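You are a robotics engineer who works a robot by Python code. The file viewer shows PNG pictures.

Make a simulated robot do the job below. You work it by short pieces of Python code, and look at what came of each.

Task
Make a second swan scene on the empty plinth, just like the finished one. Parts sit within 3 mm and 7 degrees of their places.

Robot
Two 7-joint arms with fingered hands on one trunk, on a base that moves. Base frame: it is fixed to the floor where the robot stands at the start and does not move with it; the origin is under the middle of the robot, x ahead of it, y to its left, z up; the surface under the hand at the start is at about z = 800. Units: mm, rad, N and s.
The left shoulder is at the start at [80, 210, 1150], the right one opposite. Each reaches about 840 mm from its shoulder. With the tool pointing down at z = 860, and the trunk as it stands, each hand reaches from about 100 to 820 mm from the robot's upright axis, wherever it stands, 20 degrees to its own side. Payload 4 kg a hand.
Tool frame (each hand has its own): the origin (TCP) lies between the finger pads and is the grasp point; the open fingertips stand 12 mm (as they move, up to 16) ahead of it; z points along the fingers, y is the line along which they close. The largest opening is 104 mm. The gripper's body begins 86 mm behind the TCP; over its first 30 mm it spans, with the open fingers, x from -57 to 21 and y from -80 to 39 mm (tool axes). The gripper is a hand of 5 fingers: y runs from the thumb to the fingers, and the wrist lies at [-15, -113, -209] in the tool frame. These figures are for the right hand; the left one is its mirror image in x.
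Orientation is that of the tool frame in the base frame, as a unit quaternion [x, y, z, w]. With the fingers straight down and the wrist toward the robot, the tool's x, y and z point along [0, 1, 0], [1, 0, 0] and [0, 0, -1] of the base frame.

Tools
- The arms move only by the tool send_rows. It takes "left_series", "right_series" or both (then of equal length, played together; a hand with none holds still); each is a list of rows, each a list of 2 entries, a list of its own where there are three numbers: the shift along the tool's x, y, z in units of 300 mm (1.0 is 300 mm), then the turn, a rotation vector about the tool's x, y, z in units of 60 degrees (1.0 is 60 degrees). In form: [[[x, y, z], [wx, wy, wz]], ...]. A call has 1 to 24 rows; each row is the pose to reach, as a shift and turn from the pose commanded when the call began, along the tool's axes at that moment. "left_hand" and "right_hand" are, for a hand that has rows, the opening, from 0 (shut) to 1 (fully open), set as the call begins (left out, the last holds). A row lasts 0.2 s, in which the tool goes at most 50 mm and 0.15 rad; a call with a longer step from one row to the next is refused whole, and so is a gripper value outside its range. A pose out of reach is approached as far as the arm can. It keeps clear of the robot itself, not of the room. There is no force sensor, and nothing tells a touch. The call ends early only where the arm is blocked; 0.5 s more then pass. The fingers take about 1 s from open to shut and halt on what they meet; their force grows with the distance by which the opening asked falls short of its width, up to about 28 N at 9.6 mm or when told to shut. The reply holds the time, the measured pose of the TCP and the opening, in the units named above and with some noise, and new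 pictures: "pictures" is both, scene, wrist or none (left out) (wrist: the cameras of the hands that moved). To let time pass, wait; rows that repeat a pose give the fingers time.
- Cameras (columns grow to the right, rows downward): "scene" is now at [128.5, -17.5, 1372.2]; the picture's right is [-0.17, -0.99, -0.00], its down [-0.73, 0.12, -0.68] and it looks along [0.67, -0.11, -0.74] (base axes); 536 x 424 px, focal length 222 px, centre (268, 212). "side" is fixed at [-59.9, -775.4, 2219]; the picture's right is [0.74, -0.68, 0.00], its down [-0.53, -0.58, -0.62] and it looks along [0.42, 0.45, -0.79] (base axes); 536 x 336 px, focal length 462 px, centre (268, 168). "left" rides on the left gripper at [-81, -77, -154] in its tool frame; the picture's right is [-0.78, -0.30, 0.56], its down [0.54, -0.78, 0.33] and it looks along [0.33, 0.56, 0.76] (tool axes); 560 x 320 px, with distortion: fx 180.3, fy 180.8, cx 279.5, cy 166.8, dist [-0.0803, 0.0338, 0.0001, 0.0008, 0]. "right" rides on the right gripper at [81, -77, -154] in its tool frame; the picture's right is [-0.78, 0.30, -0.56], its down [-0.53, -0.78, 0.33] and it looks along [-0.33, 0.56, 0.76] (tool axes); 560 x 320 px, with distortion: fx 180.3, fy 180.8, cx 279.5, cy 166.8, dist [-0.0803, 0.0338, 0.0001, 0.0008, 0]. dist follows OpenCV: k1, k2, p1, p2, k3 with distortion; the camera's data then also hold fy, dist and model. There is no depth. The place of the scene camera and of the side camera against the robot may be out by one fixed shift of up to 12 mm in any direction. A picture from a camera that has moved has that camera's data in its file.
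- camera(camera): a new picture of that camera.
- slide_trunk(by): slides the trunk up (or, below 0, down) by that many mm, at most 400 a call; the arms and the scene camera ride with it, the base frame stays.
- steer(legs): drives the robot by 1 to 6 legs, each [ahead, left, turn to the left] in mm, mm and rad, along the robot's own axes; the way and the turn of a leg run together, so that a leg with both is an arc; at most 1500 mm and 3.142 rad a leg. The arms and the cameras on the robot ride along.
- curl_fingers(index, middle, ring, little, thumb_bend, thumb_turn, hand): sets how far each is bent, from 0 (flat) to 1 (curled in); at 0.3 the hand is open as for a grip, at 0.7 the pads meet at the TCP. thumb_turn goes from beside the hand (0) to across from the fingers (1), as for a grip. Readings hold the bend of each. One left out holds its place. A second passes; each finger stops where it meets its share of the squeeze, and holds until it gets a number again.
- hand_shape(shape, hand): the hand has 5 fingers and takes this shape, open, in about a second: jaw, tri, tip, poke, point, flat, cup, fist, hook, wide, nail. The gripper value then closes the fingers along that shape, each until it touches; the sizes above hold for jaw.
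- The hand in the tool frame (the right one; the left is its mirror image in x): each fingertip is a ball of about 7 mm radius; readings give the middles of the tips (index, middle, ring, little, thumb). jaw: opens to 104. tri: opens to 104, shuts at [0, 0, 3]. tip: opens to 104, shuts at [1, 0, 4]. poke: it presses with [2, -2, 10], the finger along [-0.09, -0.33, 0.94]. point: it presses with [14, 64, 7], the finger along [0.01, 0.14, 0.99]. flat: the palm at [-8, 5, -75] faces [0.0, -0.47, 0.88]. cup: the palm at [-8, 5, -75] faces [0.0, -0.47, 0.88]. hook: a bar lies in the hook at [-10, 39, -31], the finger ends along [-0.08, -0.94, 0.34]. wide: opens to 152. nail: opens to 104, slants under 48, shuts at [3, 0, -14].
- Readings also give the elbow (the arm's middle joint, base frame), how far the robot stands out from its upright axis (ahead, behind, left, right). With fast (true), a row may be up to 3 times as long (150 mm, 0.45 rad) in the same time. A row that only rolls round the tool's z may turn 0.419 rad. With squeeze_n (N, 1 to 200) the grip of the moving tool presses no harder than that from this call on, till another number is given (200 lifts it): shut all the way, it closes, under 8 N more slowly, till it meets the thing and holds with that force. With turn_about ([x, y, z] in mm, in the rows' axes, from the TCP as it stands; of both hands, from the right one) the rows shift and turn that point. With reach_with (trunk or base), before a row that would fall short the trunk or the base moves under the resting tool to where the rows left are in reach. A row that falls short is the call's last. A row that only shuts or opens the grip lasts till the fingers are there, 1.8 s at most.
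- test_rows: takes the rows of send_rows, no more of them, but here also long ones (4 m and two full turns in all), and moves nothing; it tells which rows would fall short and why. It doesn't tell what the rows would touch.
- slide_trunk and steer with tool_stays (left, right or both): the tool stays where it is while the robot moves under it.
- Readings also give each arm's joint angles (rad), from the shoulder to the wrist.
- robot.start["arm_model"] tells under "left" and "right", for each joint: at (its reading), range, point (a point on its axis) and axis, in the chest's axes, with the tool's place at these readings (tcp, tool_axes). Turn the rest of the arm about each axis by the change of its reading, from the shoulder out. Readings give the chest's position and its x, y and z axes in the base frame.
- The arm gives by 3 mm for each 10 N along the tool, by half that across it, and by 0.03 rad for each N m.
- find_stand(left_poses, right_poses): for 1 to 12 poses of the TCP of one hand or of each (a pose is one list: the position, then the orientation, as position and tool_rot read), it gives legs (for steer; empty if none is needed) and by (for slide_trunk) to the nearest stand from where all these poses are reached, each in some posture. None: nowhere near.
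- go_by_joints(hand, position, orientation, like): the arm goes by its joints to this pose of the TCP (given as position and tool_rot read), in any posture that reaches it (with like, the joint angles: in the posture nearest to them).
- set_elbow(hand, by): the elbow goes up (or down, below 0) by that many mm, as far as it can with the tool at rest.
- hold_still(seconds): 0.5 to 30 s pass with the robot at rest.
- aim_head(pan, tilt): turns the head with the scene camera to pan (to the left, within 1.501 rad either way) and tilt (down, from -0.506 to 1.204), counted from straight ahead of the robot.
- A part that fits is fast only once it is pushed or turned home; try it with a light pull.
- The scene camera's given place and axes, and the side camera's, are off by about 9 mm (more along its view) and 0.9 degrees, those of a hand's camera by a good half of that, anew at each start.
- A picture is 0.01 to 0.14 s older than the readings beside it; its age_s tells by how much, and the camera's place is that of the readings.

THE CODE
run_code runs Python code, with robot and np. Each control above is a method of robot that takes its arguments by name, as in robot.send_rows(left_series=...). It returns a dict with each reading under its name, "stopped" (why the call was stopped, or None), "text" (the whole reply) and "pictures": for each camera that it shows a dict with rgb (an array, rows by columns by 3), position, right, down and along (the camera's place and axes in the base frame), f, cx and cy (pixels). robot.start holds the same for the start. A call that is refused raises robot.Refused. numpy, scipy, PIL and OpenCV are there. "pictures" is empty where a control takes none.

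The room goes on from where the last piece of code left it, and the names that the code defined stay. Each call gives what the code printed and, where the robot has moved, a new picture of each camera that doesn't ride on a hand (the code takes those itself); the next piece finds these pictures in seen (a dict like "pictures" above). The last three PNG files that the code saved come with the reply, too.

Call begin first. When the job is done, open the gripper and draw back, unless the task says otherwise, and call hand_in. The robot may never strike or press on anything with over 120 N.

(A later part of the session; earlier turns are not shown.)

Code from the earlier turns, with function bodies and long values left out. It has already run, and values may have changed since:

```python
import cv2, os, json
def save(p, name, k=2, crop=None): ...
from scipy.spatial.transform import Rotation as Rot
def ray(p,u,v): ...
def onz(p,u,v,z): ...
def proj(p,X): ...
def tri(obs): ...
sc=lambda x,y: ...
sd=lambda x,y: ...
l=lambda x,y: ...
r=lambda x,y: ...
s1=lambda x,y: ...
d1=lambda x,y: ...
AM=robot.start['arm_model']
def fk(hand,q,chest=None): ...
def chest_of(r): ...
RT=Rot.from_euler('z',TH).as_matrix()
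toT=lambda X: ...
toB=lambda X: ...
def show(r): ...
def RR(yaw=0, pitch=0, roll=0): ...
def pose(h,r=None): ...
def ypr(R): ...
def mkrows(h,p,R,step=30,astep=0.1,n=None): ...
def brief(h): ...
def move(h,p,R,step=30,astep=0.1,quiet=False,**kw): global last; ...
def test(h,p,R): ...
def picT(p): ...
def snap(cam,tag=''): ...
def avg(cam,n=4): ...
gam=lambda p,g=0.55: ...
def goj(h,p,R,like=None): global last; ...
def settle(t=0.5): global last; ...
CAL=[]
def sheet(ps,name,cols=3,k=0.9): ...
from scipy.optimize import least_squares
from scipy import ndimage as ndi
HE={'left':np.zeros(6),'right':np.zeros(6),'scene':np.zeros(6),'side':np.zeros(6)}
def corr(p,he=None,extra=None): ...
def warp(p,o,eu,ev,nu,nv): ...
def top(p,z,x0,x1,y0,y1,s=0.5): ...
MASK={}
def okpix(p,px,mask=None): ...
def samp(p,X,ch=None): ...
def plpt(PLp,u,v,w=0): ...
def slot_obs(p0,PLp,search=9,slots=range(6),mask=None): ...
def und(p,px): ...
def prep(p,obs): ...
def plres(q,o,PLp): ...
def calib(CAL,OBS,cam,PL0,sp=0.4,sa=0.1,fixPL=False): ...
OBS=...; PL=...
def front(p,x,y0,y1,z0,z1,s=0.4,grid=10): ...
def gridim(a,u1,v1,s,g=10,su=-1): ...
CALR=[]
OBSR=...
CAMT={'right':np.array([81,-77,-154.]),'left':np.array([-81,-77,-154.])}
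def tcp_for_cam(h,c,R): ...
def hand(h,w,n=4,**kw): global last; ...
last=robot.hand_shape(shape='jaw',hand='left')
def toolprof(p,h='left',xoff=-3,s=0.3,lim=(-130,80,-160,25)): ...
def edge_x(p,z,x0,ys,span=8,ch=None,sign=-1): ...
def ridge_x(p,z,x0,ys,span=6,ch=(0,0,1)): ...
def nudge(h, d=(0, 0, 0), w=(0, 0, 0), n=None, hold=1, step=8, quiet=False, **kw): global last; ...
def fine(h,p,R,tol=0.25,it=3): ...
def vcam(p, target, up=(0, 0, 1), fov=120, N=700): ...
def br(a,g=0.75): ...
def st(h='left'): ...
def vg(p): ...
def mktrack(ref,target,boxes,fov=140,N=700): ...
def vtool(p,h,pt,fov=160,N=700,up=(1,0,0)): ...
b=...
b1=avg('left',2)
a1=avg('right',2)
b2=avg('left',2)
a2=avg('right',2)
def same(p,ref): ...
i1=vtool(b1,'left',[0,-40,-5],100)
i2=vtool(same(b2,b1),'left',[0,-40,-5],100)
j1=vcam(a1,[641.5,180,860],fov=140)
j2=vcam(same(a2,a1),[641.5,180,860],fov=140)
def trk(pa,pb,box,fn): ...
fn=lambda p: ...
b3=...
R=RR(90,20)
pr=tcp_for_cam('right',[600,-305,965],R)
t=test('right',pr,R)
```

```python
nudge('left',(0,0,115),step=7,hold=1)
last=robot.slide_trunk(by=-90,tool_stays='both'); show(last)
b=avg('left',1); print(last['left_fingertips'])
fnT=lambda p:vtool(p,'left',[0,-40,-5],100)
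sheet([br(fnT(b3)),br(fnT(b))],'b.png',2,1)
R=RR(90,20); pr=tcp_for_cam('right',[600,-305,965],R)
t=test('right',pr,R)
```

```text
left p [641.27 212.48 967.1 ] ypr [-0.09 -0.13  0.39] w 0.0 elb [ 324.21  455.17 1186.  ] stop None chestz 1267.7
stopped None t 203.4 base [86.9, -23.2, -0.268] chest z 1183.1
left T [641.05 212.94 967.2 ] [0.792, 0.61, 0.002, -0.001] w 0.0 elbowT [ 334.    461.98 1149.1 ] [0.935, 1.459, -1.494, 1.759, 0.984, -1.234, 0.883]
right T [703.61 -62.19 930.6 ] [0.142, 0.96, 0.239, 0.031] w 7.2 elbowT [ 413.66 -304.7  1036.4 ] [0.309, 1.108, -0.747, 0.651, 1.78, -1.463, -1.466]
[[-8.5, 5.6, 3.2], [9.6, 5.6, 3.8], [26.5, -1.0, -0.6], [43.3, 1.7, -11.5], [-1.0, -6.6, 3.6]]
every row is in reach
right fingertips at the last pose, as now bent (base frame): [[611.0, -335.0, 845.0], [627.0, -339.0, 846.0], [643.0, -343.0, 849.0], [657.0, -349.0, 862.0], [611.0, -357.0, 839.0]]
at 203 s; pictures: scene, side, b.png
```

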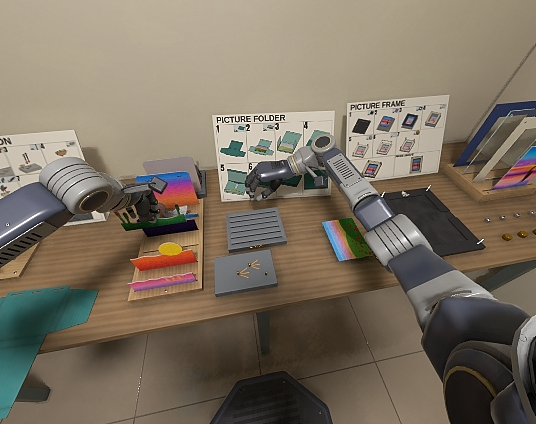

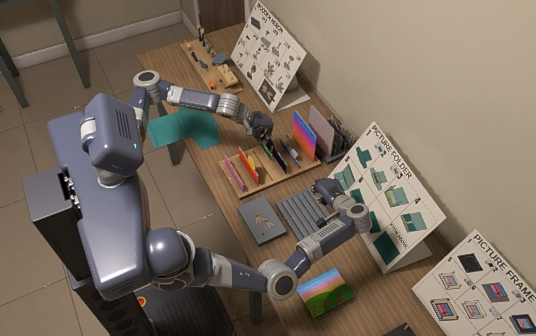

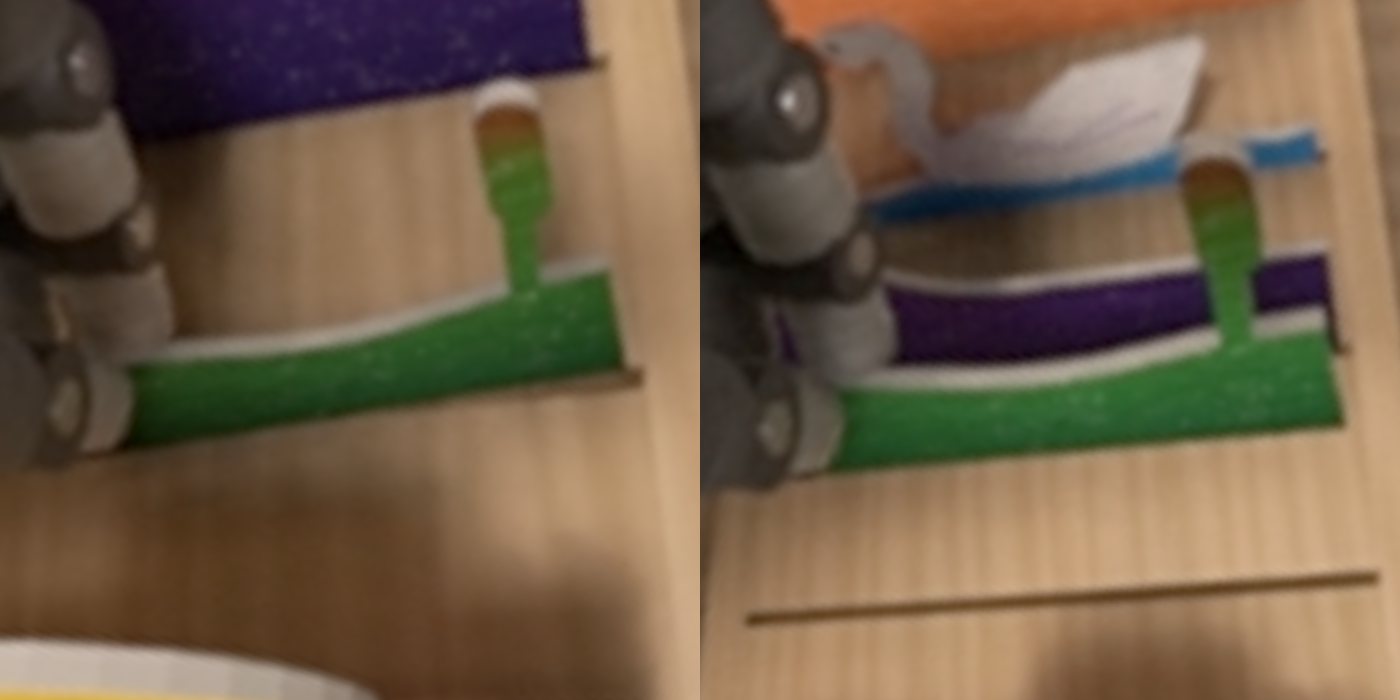

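```python
def move2(pl,Rl,pr,Rr_,step=20,**kw):
    global last
    n=min(24,max(len(mkrows('left',pl,Rl,step)),len(mkrows('right',pr,Rr_,step))))
    last=robot.send_rows(left_series=mkrows('left',pl,Rl,n=n),right_series=mkrows('right',pr,Rr_,n=n),**kw)
    brief('left');brief('right')
SX=lambda k:PL[0]+(k-2.5)*22.0
move2([630,60,960],RR(0),pr+[0,0,30],R,step=25)
move2([SX(0),-54,900],RR(0),pr,R,step=20)
nudge('left',(0,0,-35),step=10)
print(last['left_fingertips'])
a=avg('right',2); b=avg('left',2)
save(a,'a.png',2.5)
sheet([br(vcam(a,[SX(0),-70,850],fov=130)),br(vtool(b,'left',[0,-30,-15],150))],'b.png',2,1)
```

```text
left p [629.95  59.4  959.2 ] ypr [ 0.07 -0.12 -0.34] w 0.0 elb [ 428.59  362.32 1146.8 ] stop None chestz 1181.4
  right p [ 681.57 -179.94  876.7 ] ypr [89.96 20.24 -0.17] w 7.2 elb [ 388.35 -345.36 1032.6 ] stop None chestz 1181.4
  left p [622.07 -52.46 902.2 ] ypr [-0.    0.05  0.25] w 0.0 elb [ 461.65  259.54 1125.7 ] stop None chestz 1180.9
  right p [ 681.73 -180.93  845.4 ] ypr [89.96 20.24 -0.17] w 7.2 elb [ 392.86 -340.87 1026.3 ] stop None chestz 1180.9
  left p [622.93 -53.37 866.4 ] ypr [0.16 0.05 0.25] w 0.0 elb [ 460.28  258.05 1105.8 ] stop None chestz 1180.9
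[[-5.0, -1.9, 1.7], [12.1, 4.8, 3.3], [26.5, -1.0, -0.6], [43.2, 4.5, -11.7], [2.3, 4.1, -0.5]]
at 209 s; pictures: scene, side, a.png, b.png
```

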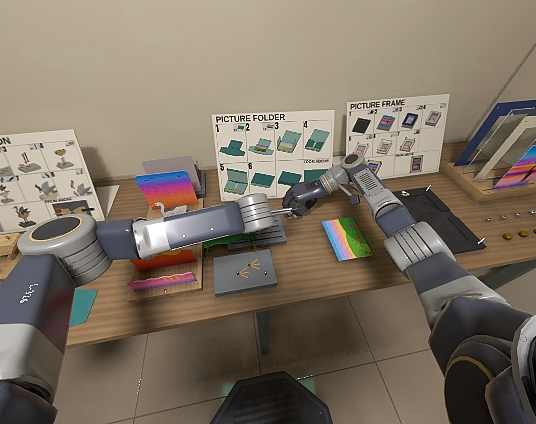

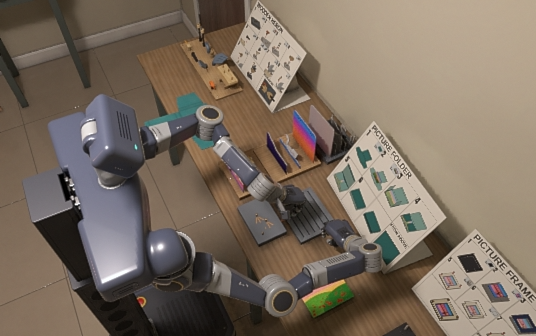

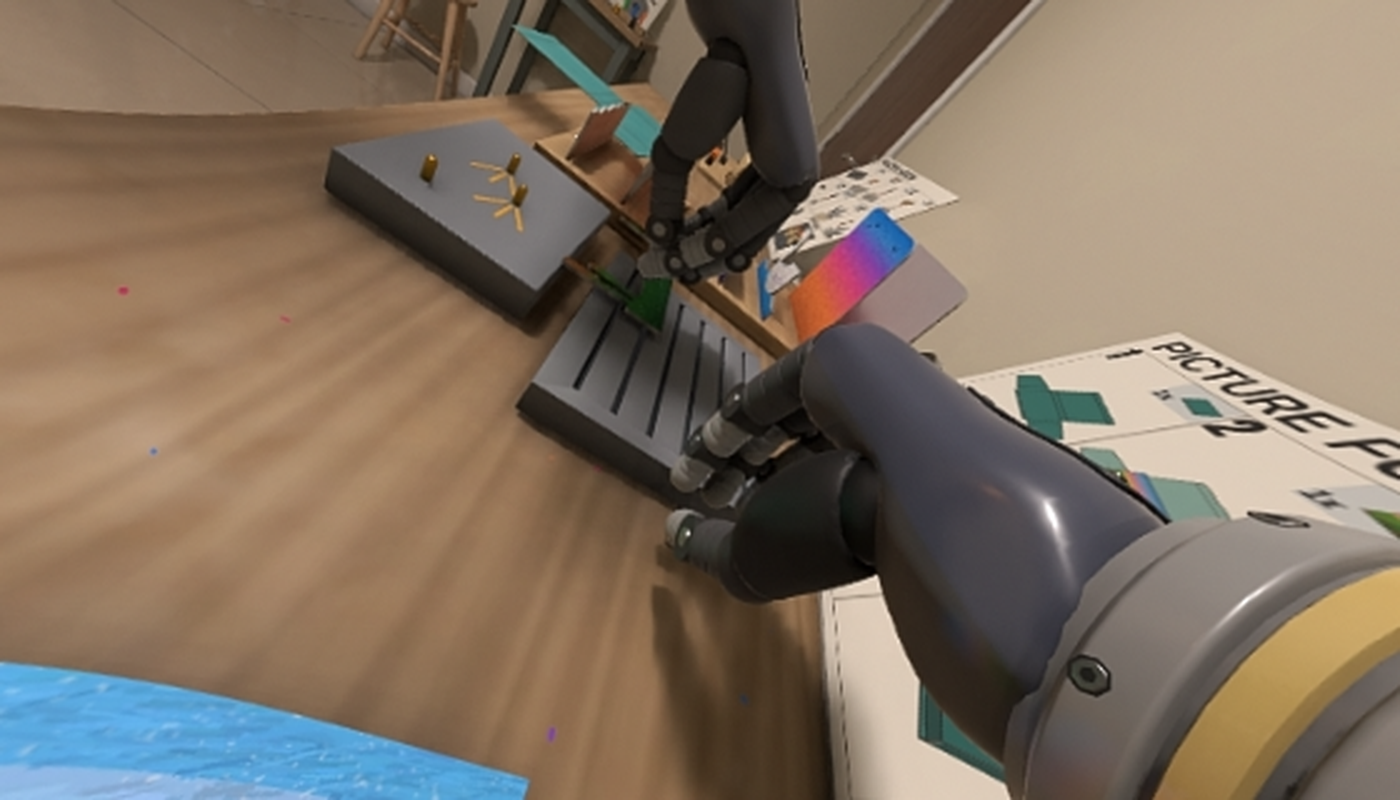

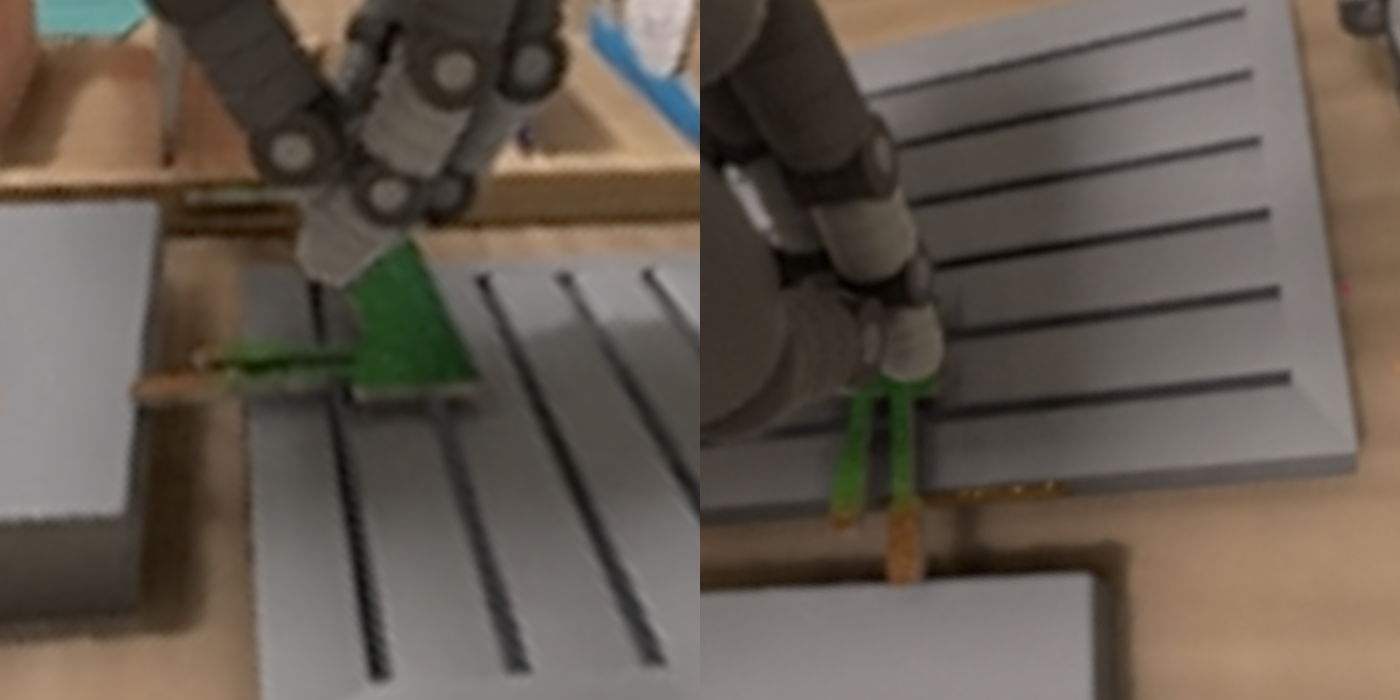

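```python
nudge('left',(0,0,50),step=12,left_hand=0.15)
move('left',[660,110,960],RR(0)); settle()
b=avg('left',3); a=avg('right',3)
save(b,'a.png',2.5)
def topg(p,z,x0,x1,y0,y1,s=0.2,g=10):
    return gridim(br(top(p,z,x0,x1,y0,y1,s)),y1,x1,s,g)
save(topg(corr(b),825,560,700,-80,150,0.18),'b.png',1)
save(br(vcam(a,[620,30,825],fov=130)),'c.png',1.3)
```

```text
left p [621.3  -54.63 916.4 ] ypr [0.16 0.05 0.25] w 15.9 elb [ 463.54  261.8  1127.5 ] stop None chestz 1178.6
  left p [661.5  111.72 960.1 ] ypr [ 0.07 -0.03 -0.41] w 15.9 elb [ 405.44  392.63 1147.2 ] stop None chestz 1180.5
at 213 s; pictures: scene, side, a.png, b.png, c.png
```

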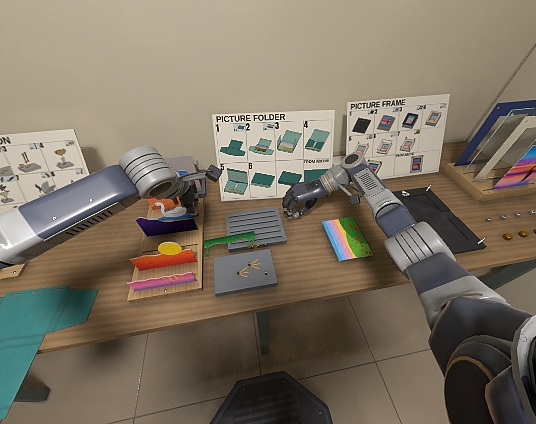

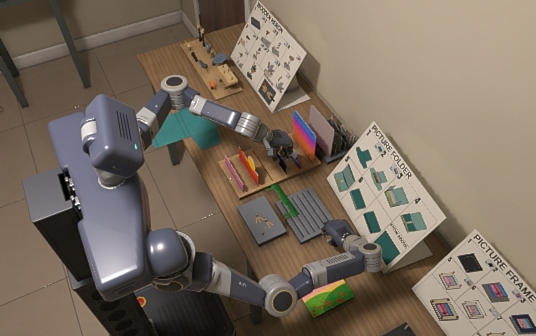

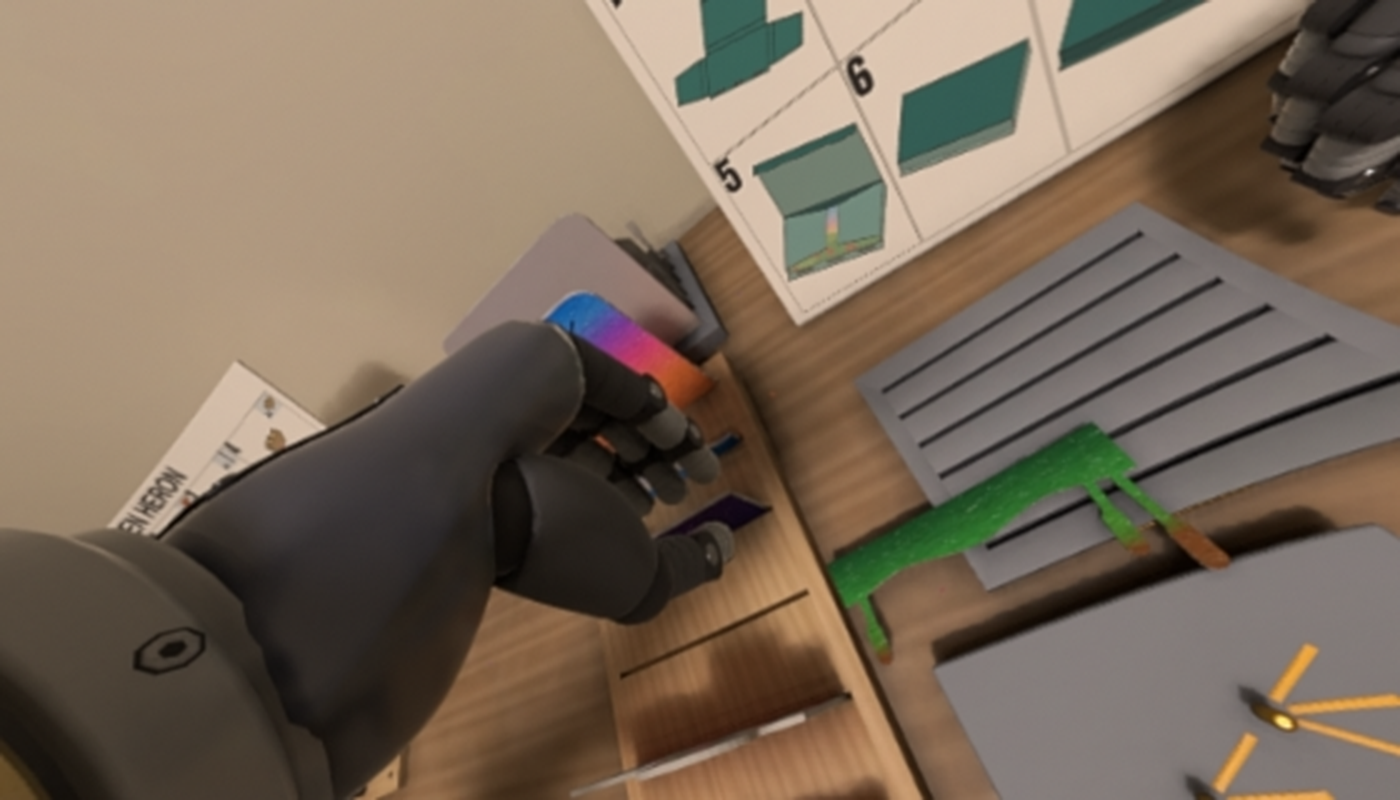

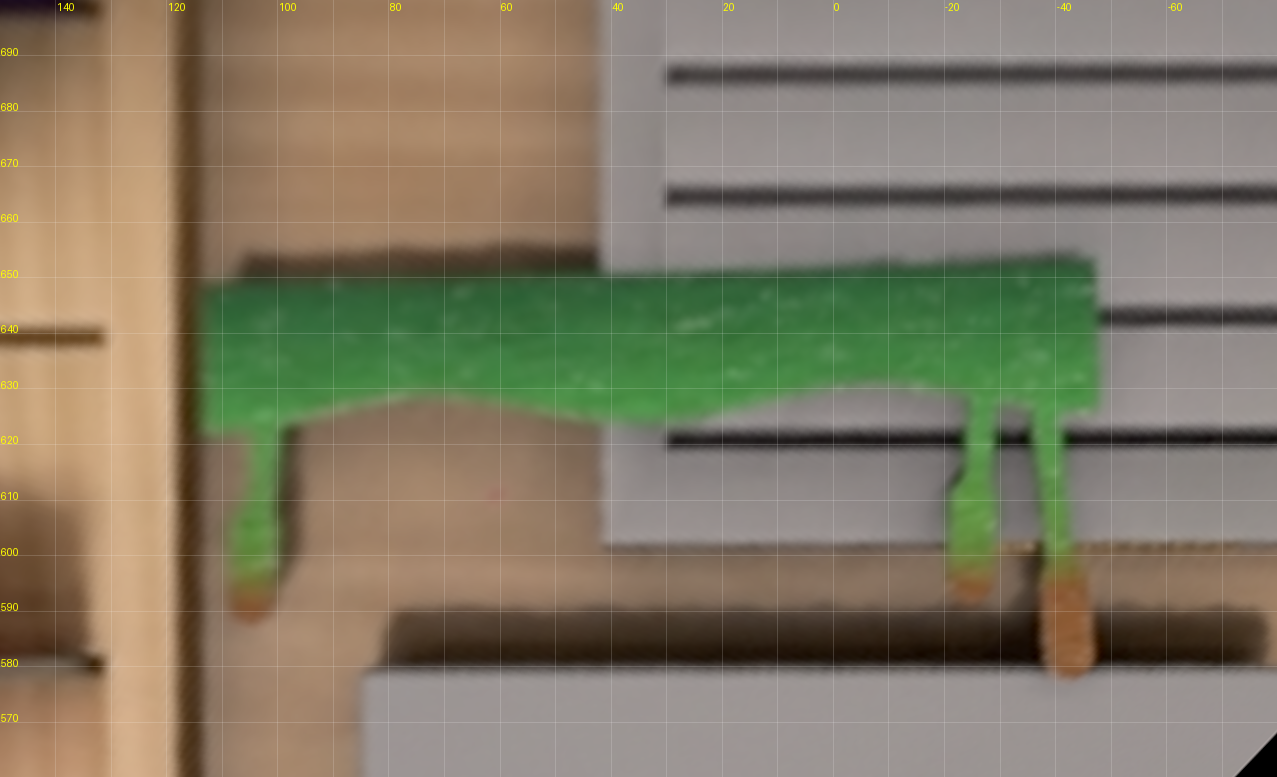

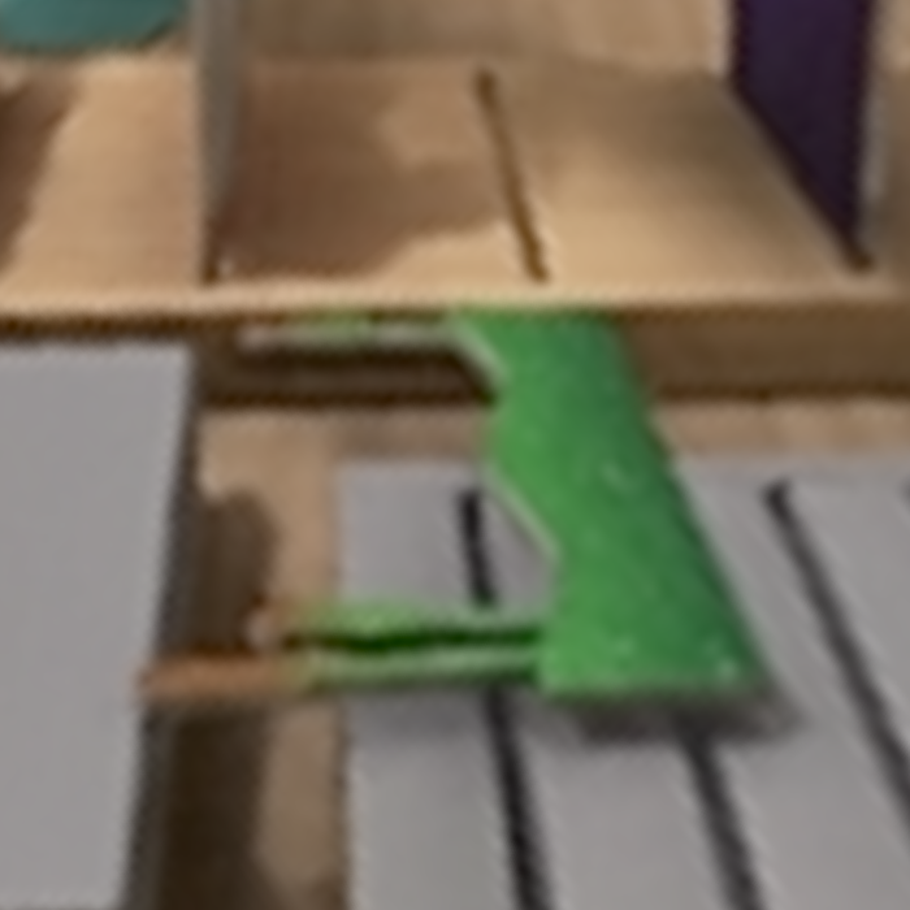

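```python
def locate(p0,slots=range(6),mask=None,search=3,verbose=True):
    obs=slot_obs(p0,PL,search,slots,mask); o=prep(p0,obs)
    f=lambda e:np.r_[plres(corr(p0,None,e),o,PL)/0.2,e/np.array([1,1,1,.15,.15,.15])]
    s=least_squares(f,np.zeros(6),loss='cauchy',f_scale=1.5)
    q=corr(p0,None,s.x); r=plres(q,o,PL)
    if verbose: print('  locate',p0['cam'],'n',o['isu'].sum(),(~o['isu']).sum(),'med %.2f'%np.median(np.abs(r)),s.x)
    q['extra']=s.x
    return q
def colmask(p,base=True):
    hsv=cv2.cvtColor(np.clip(p['rgb'],0,255).astype(np.uint8),cv2.COLOR_RGB2HSV)
    m=(hsv[...,1]>90)&(hsv[...,2]>45)
    return (cv2.dilate(m.astype(np.uint8),np.ones((3,3),np.uint8))>0)|(MASK[p['cam']] if base else False)
qb=locate(b,mask=colmask(b)); qa=locate(a,mask=colmask(a))
move('left',[720,100,960],RR(0)); move('left',[700,40,930],RR(20)); settle(); b2=avg('left',3); qb2=locate(b2,mask=colmask(b2))
move('left',[590,90,950],RR(0,20)); settle(); b4=avg('left',3); qb4=locate(b4,mask=colmask(b4))
sheet([topg(q,825,570,670,-60,130,0.25) for q in (qb,qa,qb2,qb4)],'a.png',2,1)
```

```text
locate left n 118 9 med 0.02 [-0.11 -0.4  -0.39  0.02 -0.13 -0.07]
  locate right n 71 4 med 0.08 [-0.09 -1.01  0.59  0.54 -0.11  0.05]
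  left p [720.06  98.96 958.7 ] ypr [-0.   -0.27  0.21] w 15.9 elb [ 430.48  358.26 1154.1 ] stop None chestz 1181.5
  left p [699.33  37.69 929.  ] ypr [19.64  0.15 -0.17] w 15.9 elb [ 458.62  290.38 1137.7 ] stop None chestz 1180.8
  locate left n 118 9 med 0.06 [ 1.18  0.78  1.62 -0.17  0.19 -0.03]
  left p [591.06  91.38 950.8 ] ypr [ 0.44 20.1   0.13] w 15.9 elb [ 398.46  402.28 1145.9 ] stop None chestz 1181.1
  locate left n 120 10 med 0.04 [ 0.72 -0.06 -0.3   0.15 -0.12  0.  ]
at 218 s; pictures: scene, side, a.png
```

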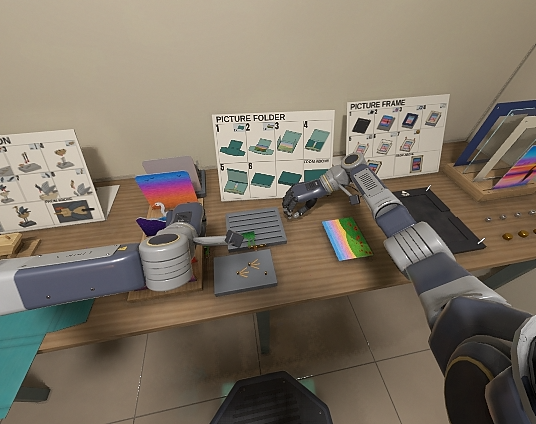

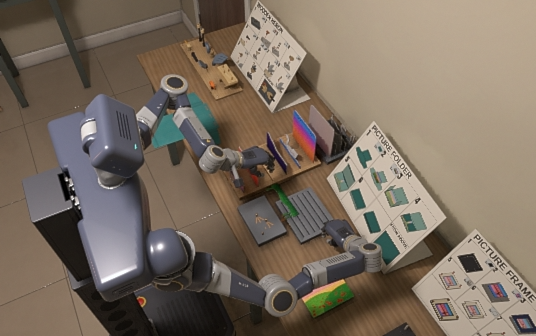

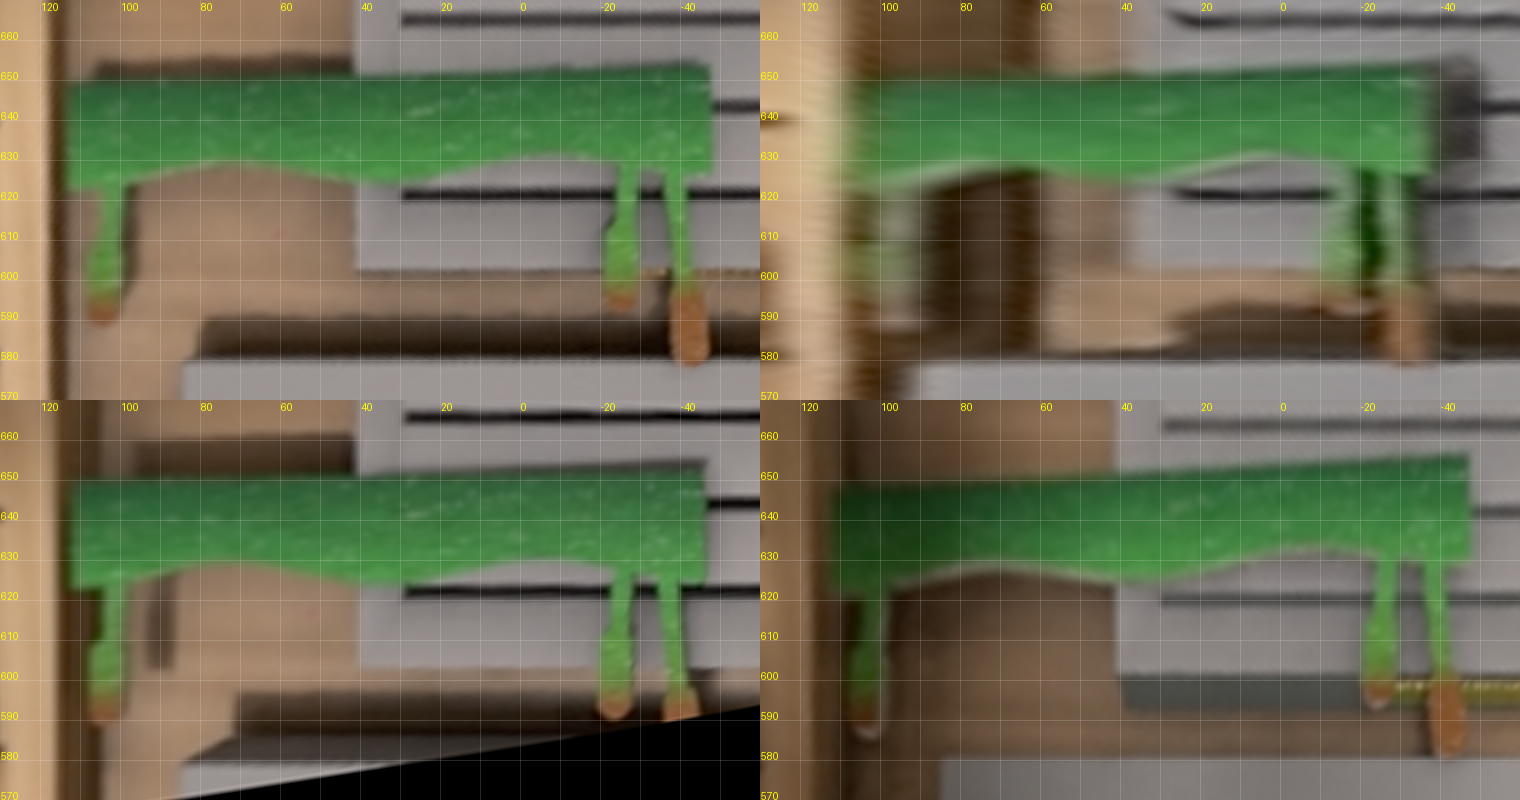

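```python
def green(p):
    c=np.asarray(p['rgb'],float); return np.clip(((c[...,1]-np.maximum(c[...,0],c[...,2]))/(c[...,1]+10)+0.1)/0.45,0,1)
G=[green(q) for q in (qb,qa,qb2,qb4)]
xs,ys=np.meshgrid(np.arange(596,660,1.),np.arange(-52,113,1.)); xs=xs.ravel(); ys=ys.ravel()
def fpl(x):
    X=np.stack([xs,ys,x[0]+x[1]*(xs-638)+x[2]*(ys-42)],1); v=[]
    for q,g in zip((qb,qa,qb2,qb4),G):
        px=proj(q,X); v.append(ndi.map_coordinates(ndi.gaussian_filter(g,0.7),[px[:,1],px[:,0]],order=1))
    v=np.array(v); return (v-v.mean(0)).ravel()
s=least_squares(fpl,[825,0,-0.04],x_scale=[1,.02,.01],diff_step=None); print(s.x*[1,57.3,57.3])
PLN=s.x
def rp(q,c,r): 
    u,v=proj(q,[670-0.25*r,130-0.25*c,825])[0]; return (q,u,v)
print(tri([rp(qb,711,66),rp(qa,668,62),rp(qb2,706,70),rp(qb4,709,55)]))
print(tri([rp(qb,713,174),rp(qa,666,174),rp(qb2,708,182),rp(qb4,712,163)]))
print(tri([rp(qb,69,86),rp(qb2,72,82),rp(qb4,70,91)]))
print(tri([rp(qb,68,191),rp(qb2,70,188),rp(qb4,69,193)]))
move('left',[560,300,1060],RR(0))
move('right',[660,-170,960],RR(60,10)); move('right',[630,-100,980],RR(0))
last=robot.hand_shape(shape='tri',hand='right')
for w in (36,22,): hand('right',w,6)
```

```text
[825.45  -0.61  -2.61]
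(array([652.58, -46.41, 829.69]), [[-0.1, -0.1], [-0.1, 0.0], [-0.3, 0.0], [0.2, -0.1]])
(array([625.56, -46.89, 830.33]), [[0.3, 0.1], [0.0, -0.0], [-0.5, -0.4], [0.2, 0.0]])
(array([649.24, 113.65, 822.33]), [[-0.1, -0.1], [0.1, 0.1], [0.0, -0.0]])
(array([622.64, 113.44, 823.51]), [[-0.1, -0.1], [0.0, 0.1], [-0.0, 0.0]])
  left p [ 558.42  300.13 1059.8 ] ypr [-0.09 -0.05 -0.25] w 15.9 elb [ 207.26  498.61 1236.6 ] stop None chestz 1177.8
  right p [ 658.16 -173.05  960.  ] ypr [60.36  9.71 -0.13] w 7.2 elb [ 340.36 -392.17 1012.6 ] stop None chestz 1178.4
  right p [630.86 -98.95 978.7 ] ypr [-0. -0.  0.] w 7.2 elb [ 395.21 -338.8  1031.2 ] stop None chestz 1178.3
  right width 35.2 tips [[8.1, 25.6, 3.1], [-9.1, 26.1, 3.1], [-25.8, -8.3, -55.5], [-36.9, -8.5, -61.5], [0.1, -25.5, 3.1]] [0.56, 0.56, 0.95, 0.96, 0.57, 1.0]
  right width 23.9 tips [[9.5, 18.1, 3.7], [-7.9, 17.4, 2.9], [-25.0, -6.8, -56.2], [-36.9, -8.5, -61.5], [0.4, -19.1, 2.9]] [0.61, 0.62, 0.95, 0.96, 0.61, 1.0]
at 231 s; pictures: scene, side
```

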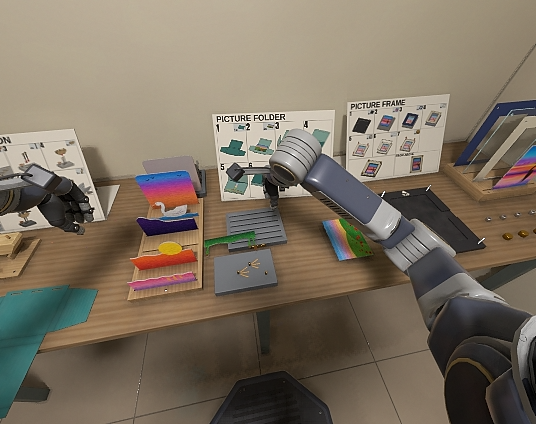

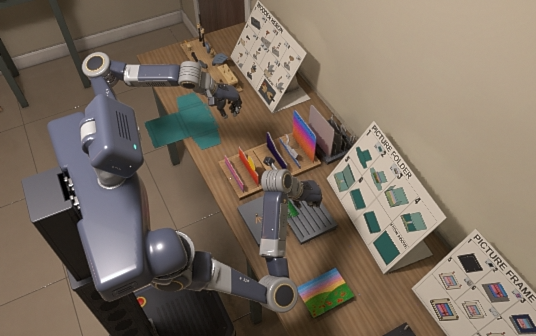

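```python
ALL=CAL+CALR; AO=OBS+OBSR; n=len(ALL)
def fj(x):
    res=[]
    for i,(p,o) in enumerate(zip(ALL,AO)):
        e=x[18+6*i:24+6*i]; he=x[:6] if p['cam']=='left' else x[6:12]
        res.append(plres(corr(p,he,e),o,x[12:18])/0.3); res.append(e/np.array([.6]*3+[.11]*3))
    res.append(x[:12]/np.array([5,5,5,1,1,1]*2)); res.append([(x[16]-22)/0.01])
    return np.concatenate(res)
s=least_squares(fj,np.r_[HE['left'],HE['right'],PL,np.zeros(6*n)],loss='soft_l1',f_scale=2)
sdv=np.sqrt(np.diag(np.linalg.inv(s.jac.T@s.jac)))
print(s.x[:6],s.x[6:12],s.x[12:18]); print(sdv[:18])
PLold=PL.copy(); HE['left']=s.x[:6].copy(); HE['right']=s.x[6:12].copy(); PL=s.x[12:18].copy()
def tcp_from(q,h):
    # tool pose implied by a located picture
    he=HE[h]; C=np.stack([q['right'],q['down'],q['along']],1)@Rot.from_rotvec(np.radians(he[3:])).as_matrix().T
    pos=q['position']-C@he[:3]
    Rt=C@CT[h].T
    return pos-Rt@CP[h],Rt
CT={};CP={}
for h,L_ in (('left',CAL),('right',CALR)):
    Cs=[];Ps=[]
    for p in L_:
        P0=toT(p['read'][h+'_position']);Rt=RT.T@Rot.from_quat(p['read'][h+'_tool_rot']).as_matrix()
        Cs.append(Rt.T@np.stack([p['right'],p['down'],p['along']],1)); Ps.append(Rt.T@(p['position']-P0))
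    CT[h]=Rot.from_matrix(Cs).mean().as_matrix(); CP[h]=np.mean(Ps,0); print(h,CP[h],np.std(Ps,0))
def axes(z,y):
    z=np.array(z,float);z/=np.linalg.norm(z);y=np.array(y,float);y-=z*(y@z);y/=np.linalg.norm(y)
    return np.stack([np.cross(y,z),y,z],1)
def ik(h,p,R,q0,chest=None):
    c,A=chest or chest_of(last); pb=toB(p);Rb=RT@R; rg=np.array(AM[h]['range'])
    def f(q):
        P_,R_,_=fk(h,q,(c,A)); return np.r_[P_-pb,200*Rot.from_matrix(R_@Rb.T).as_rotvec(),0.5*(q-q0)]
    s=least_squares(f,np.clip(q0,rg[:,0]+.01,rg[:,1]-.01),bounds=(rg[:,0],rg[:,1]))
    return s.x,np.linalg.norm(s.fun[:6]),fk(h,s.x,(c,A))[2]@RT
RH=axes([1,1,0],[1,-1,0]); pH=np.array([640,-40,1060.])
RG=axes(RH[:,1],RH[:,2]); RG=RG@Rot.from_euler('y',-20,degrees=True).as_matrix(); pG=pH-45*RH[:,0]
print(RH,RG)
for h,p_,R_ in (('right',pH,RH),('left',pG,RG)):
    q,e,pts=ik(h,p_,R_,np.array(last[h+'_joint angles'])); print(h,q,e,'elbow',pts[3],'wrist',pts[5],'cam',p_+R_@CAMT[h])
```

```text
[ 2.76  0.57  9.32  0.18 -0.57 -0.25] [ 0.99  0.5   2.44 -0.09  0.39  0.15] [676.31 -51.39 822.27   0.07  22.   161.56]
[0.79 0.66 0.93 0.12 0.09 0.13 0.79 0.67 0.95 0.11 0.1  0.13 0.38 0.37 1.16 0.17 0.01 0.1 ]
left [ -80.77  -76.61 -153.85] [0.78 0.73 0.79]
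right [  80.98  -77.27 -154.31] [0.83 0.57 0.99]
[[-0.    0.71  0.71]
 [ 0.   -0.71  0.71]
 [ 1.    0.    0.  ]] [[ 0.24  0.71  0.66]
 [-0.24  0.71 -0.66]
 [-0.94  0.    0.34]]
right [ 0.37  0.16 -0.85  1.98 -0.56 -0.63  2.17] 0.010017949692592464 elbow [ 196.35 -238.1   880.75] wrist [ 411.81 -107.76 1044.99] cam [ 476.66  -94.45 1141.  ]
left [ 1.6  -0.25 -2.06  1.53  0.81  0.4   0.69] 0.007921365260547198 elbow [156.03 143.51 885.27] wrist [424.34  15.23 929.38] cam [ 463.64   27.47 1038.44]
at 231 s; pictures: none, as the robot has not moved
```

```python
pH=np.array([700,-50,1080.]); RG=axes(RH[:,1],RH[:,2]); pG=pH-45*RH[:,0]
pW=np.array([600,260,1080.])
t=test('left',pW,RG); t2=test('right',pH,RH)
if 'every row is in reach' in t['text'] and 'every row is in reach' in t2['text']:
    move('left',pW,RG); last=robot.hand_shape(shape='tri',hand='left'); hand('left',30,5)
    move('right',pH,RH)
    show(last)
    test('left',pG-60*RG[:,2],RG); test('left',pG,RG)
```

```text
every row is in reach
left fingertips at the last pose, as now bent (base frame): [[662.0, 102.0, 1085.0], [662.0, 102.0, 1068.0], [661.0, 106.0, 1052.0], [655.0, 117.0, 1036.0], [634.0, 87.0, 1079.0]]
every row is in reach
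right fingertips at the last pose, as now bent (base frame): [[678.0, -239.0, 1090.0], [677.0, -240.0, 1073.0], [614.0, -248.0, 1056.0], [608.0, -250.0, 1045.0], [659.0, -208.0, 1081.0]]
  left p [ 601.23  259.87 1079.2 ] ypr [-105.17  150.13  -89.68] w 15.9 elb [ 99.8  375.41 941.3 ] stop None chestz 1180.2
  left width 32.1 tips [[-9.0, 22.0, 3.7], [10.1, 22.2, 2.7], [24.9, -6.6, -56.0], [36.0, -8.1, -61.4], [0.3, -23.0, 2.8]] [0.58, 0.59, 0.95, 0.96, 0.57, 1.0]
  right p [ 701.74  -51.1  1081.5 ] ypr [-60.22 -15.08  89.84] w 23.9 elb [ 257.38 -243.35  897.4 ] stop None chestz 1179.9
stopped None t 242.8 base [86.9, -23.2, -0.268] chest z 1179.9
left T [ 602.24  258.79 1078.  ] [0.353, 0.612, -0.352, 0.614] w 32.1 elbowT [102.08 375.39 941.3 ] [1.866, 0.639, -1.677, 2.117, 0.707, -0.368, 1.553]
right T [ 701.74  -51.1  1081.5 ] [0.684, 0.184, 0.682, -0.184] w 23.9 elbowT [ 257.38 -243.35  897.4 ] [0.206, 0.372, -0.62, 1.827, -0.386, -0.653, 2.101]
every row is in reach
left fingertips at the last pose, as now bent (base frame): [[654.0, -166.0, 1044.0], [653.0, -165.0, 1026.0], [599.0, -129.0, 1010.0], [595.0, -125.0, 999.0], [614.0, -188.0, 1035.0]]
every row is in reach
left fingertips at the last pose, as now bent (base frame): [[684.0, -218.0, 1044.0], [684.0, -217.0, 1026.0], [629.0, -181.0, 1010.0], [625.0, -177.0, 999.0], [645.0, -240.0, 1035.0]]
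at 243 s; pictures: scene, side
```

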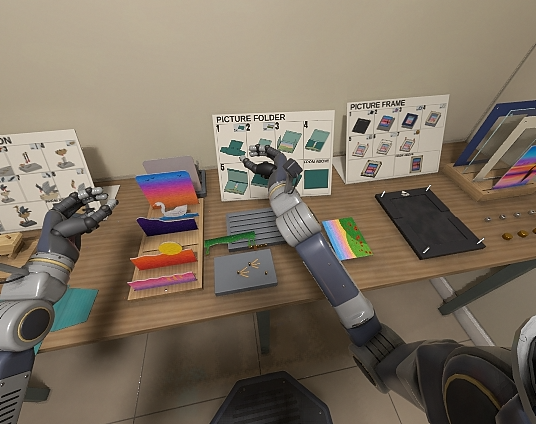

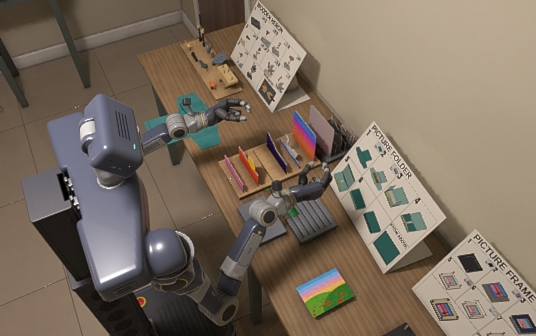

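```python
move('left',pG-70*RG[:,2],RG)
move('left',pG-25*RG[:,2],RG,step=10)
move('left',pG,RG,step=6)
show(last)
sc_=snap('scene'); save(sc_,'a.png',4,(130,110,400,340))
sheet([avg('left',1),avg('right',1)],'b.png',1,2)
```

```text
left p [ 649.23    0.46 1034.8 ] ypr [-78.64 123.53 -89.82] w 32.1 elb [140.11  88.97 906.5 ] stop None chestz 1180.9
  left p [ 683.45  -32.64 1035.1 ] ypr [ 18.67  26.59 -89.71] w 32.1 elb [169.55  49.65 925.3 ] stop None chestz 1181.0
  left p [ 699.59  -50.01 1034.1 ] ypr [ 18.67  26.59 -89.71] w 32.1 elb [180.39  31.2  936.  ] stop None chestz 1181.0
stopped None t 248.4 base [86.9, -23.2, -0.268] chest z 1181.0
left T [ 699.59  -50.01 1034.1 ] [0.352, 0.615, -0.349, 0.613] w 32.1 elbowT [180.39  31.2  936.  ] [1.738, -0.649, -1.909, 1.609, -0.435, -0.241, 1.381]
right T [ 700.08  -52.67 1081.2 ] [0.684, 0.183, 0.681, -0.185] w 23.9 elbowT [ 260.17 -239.42  893.6 ] [0.206, 0.37, -0.62, 1.829, -0.386, -0.654, 2.1]
at 248 s; pictures: scene, side, a.png, b.png
```

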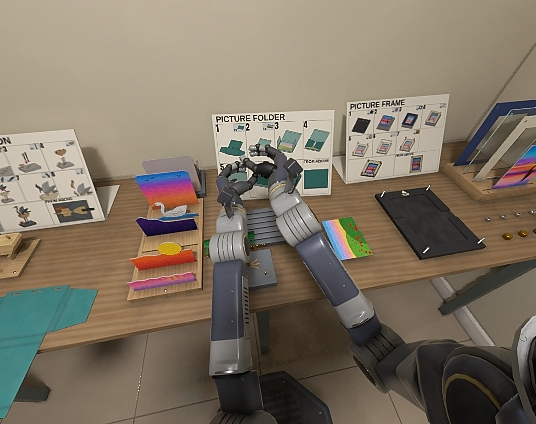

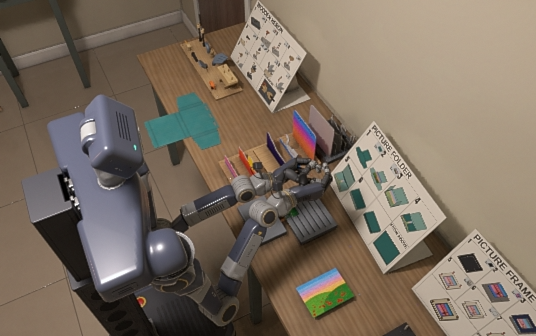

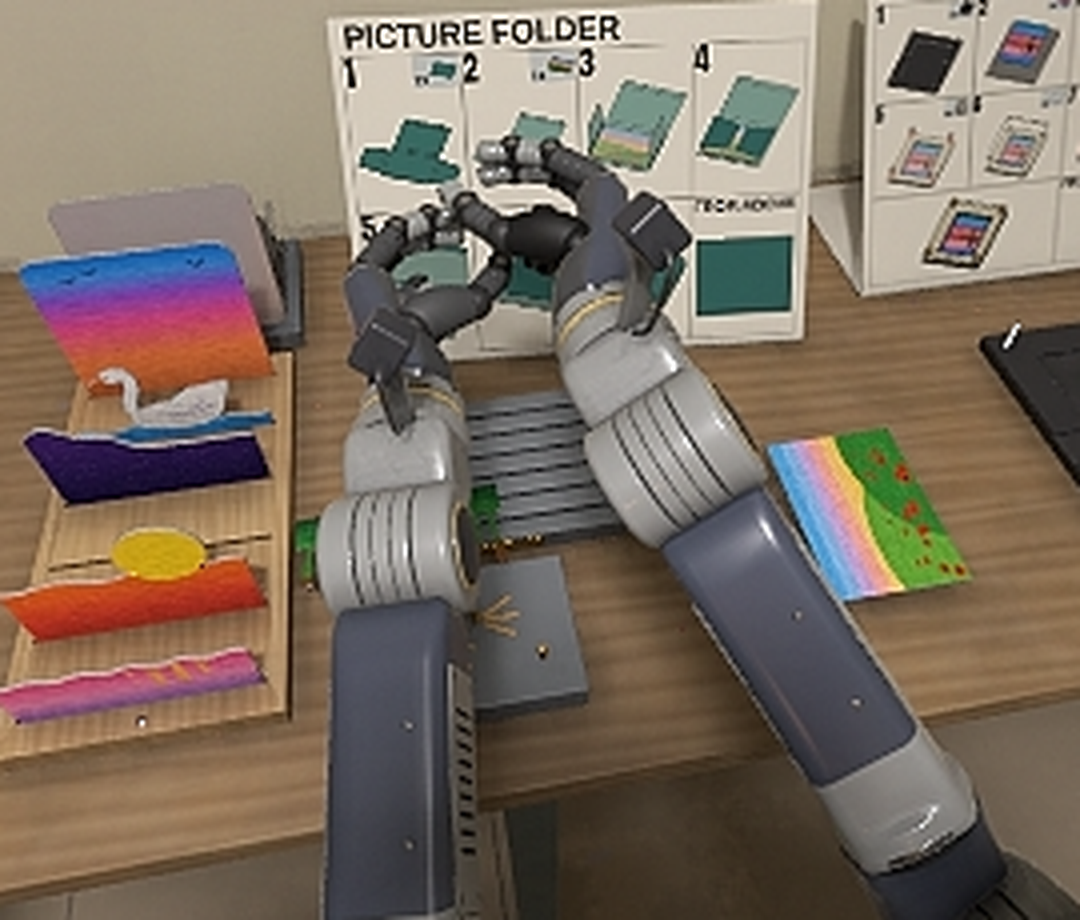

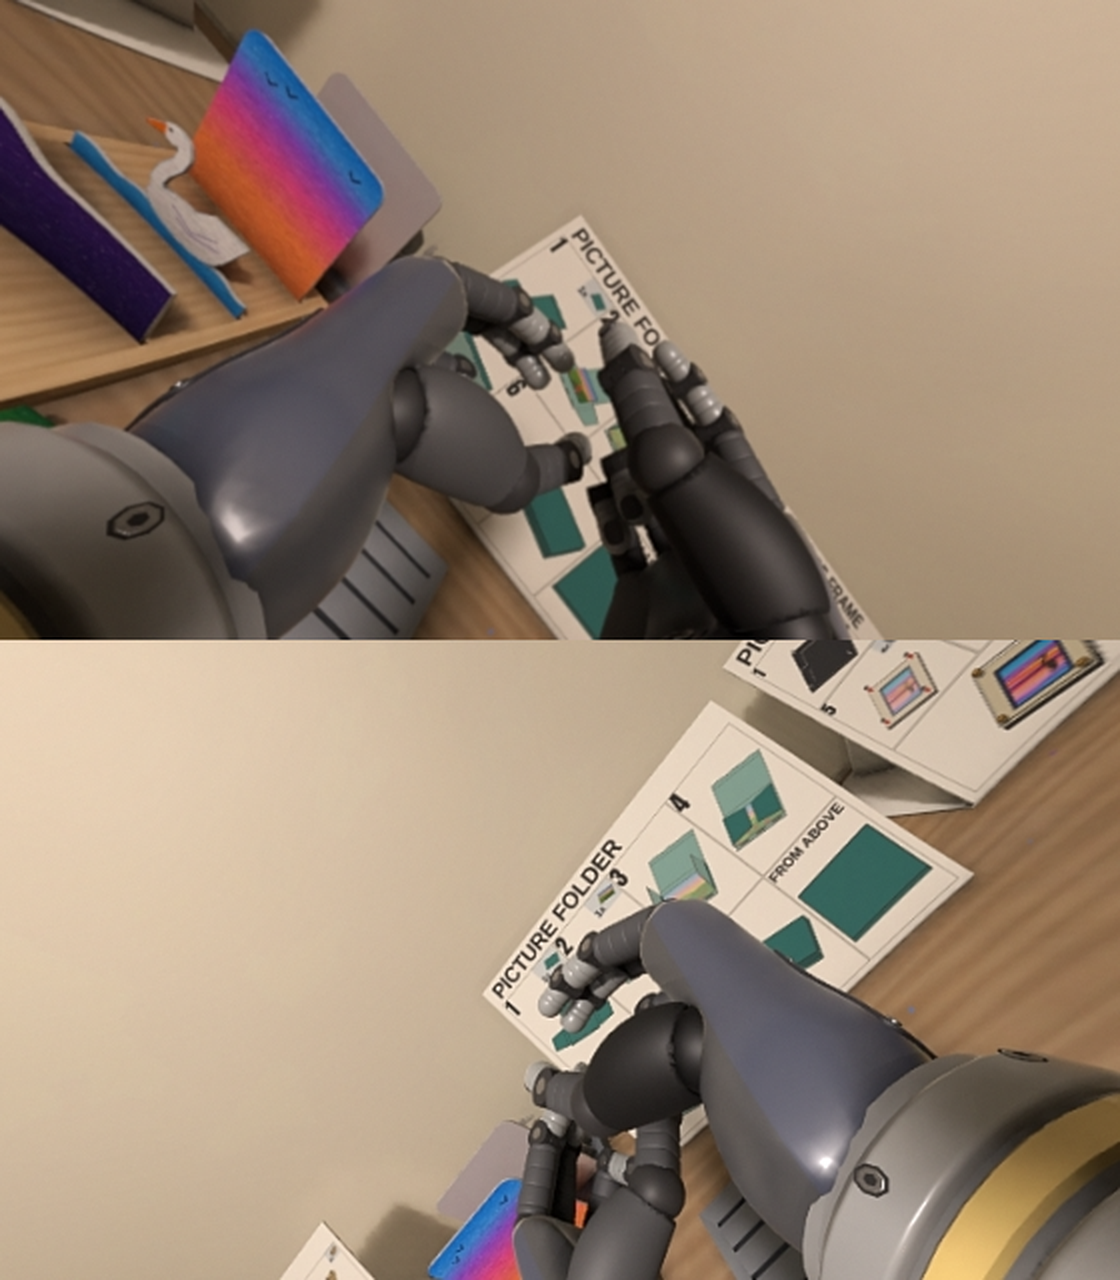

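```python
move('left',pG-70*RG[:,2],RG,step=15); move('left',pW,RG); hand('left',24,3)
RP=RR(1.2,-1,-2.6)
move('right',[650,-20,1000],RP); hand('right',34,4)
move('right',[639.4,75,930],RP,step=20)
move('right',[639.4,75,865],RP,step=12); settle()
a=avg('right',3); save(a,'a.png',2.5)
print(fk('right',last['right_joint angles'],chest_of(last))[2]@RT)
```

```text
left p [ 649.75    0.08 1035.7 ] ypr [-176.86 -138.43  -89.74] w 32.0 elb [139.68  88.23 905.8 ] stop None chestz 1181.0
  left p [ 600.61  257.54 1079.7 ] ypr [ 176.02 -131.3   -89.59] w 32.0 elb [ 98.7  415.86 977.2 ] stop None chestz 1179.3
  left width 22.0 tips [[-7.6, 18.8, 4.0], [9.3, 18.0, 3.6], [24.6, -6.8, -54.8], [36.7, -8.2, -61.4], [0.0, -17.2, 3.5]] [0.6, 0.62, 0.95, 0.96, 0.62, 1.0]
  right p [ 647.87  -17.57 1000.1 ] ypr [ 0.98 -0.89 -2.8 ] w 23.9 elb [ 438.16 -273.57 1068.4 ] stop None chestz 1179.8
  right width 34.9 tips [[8.7, 24.0, 3.2], [-8.8, 24.0, 4.3], [-25.0, -6.8, -56.2], [-36.9, -8.5, -61.5], [-0.4, -25.3, 3.4]] [0.57, 0.57, 0.95, 0.96, 0.57, 1.0]
  right p [639.72  74.16 928.3 ] ypr [ 1.4  -1.01 -2.57] w 34.9 elb [ 441.07 -208.19 1048.4 ] stop None chestz 1179.6
  right p [639.58  75.88 866.4 ] ypr [ 1.39 -0.85 -2.55] w 34.9 elb [ 422.95 -210.46 1021.2 ] stop None chestz 1179.6
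[[ 167.56 -207.64 1250.18]
 [ 167.64 -207.79 1180.18]
 [ 244.94 -202.03 1134.47]
 [ 422.77 -207.08 1021.16]
 [ 445.1  -115.5  1048.08]
 [ 525.57   69.19 1080.2 ]
 [ 567.02   67.67 1023.8 ]]
at 263 s; pictures: scene, side, a.png
```

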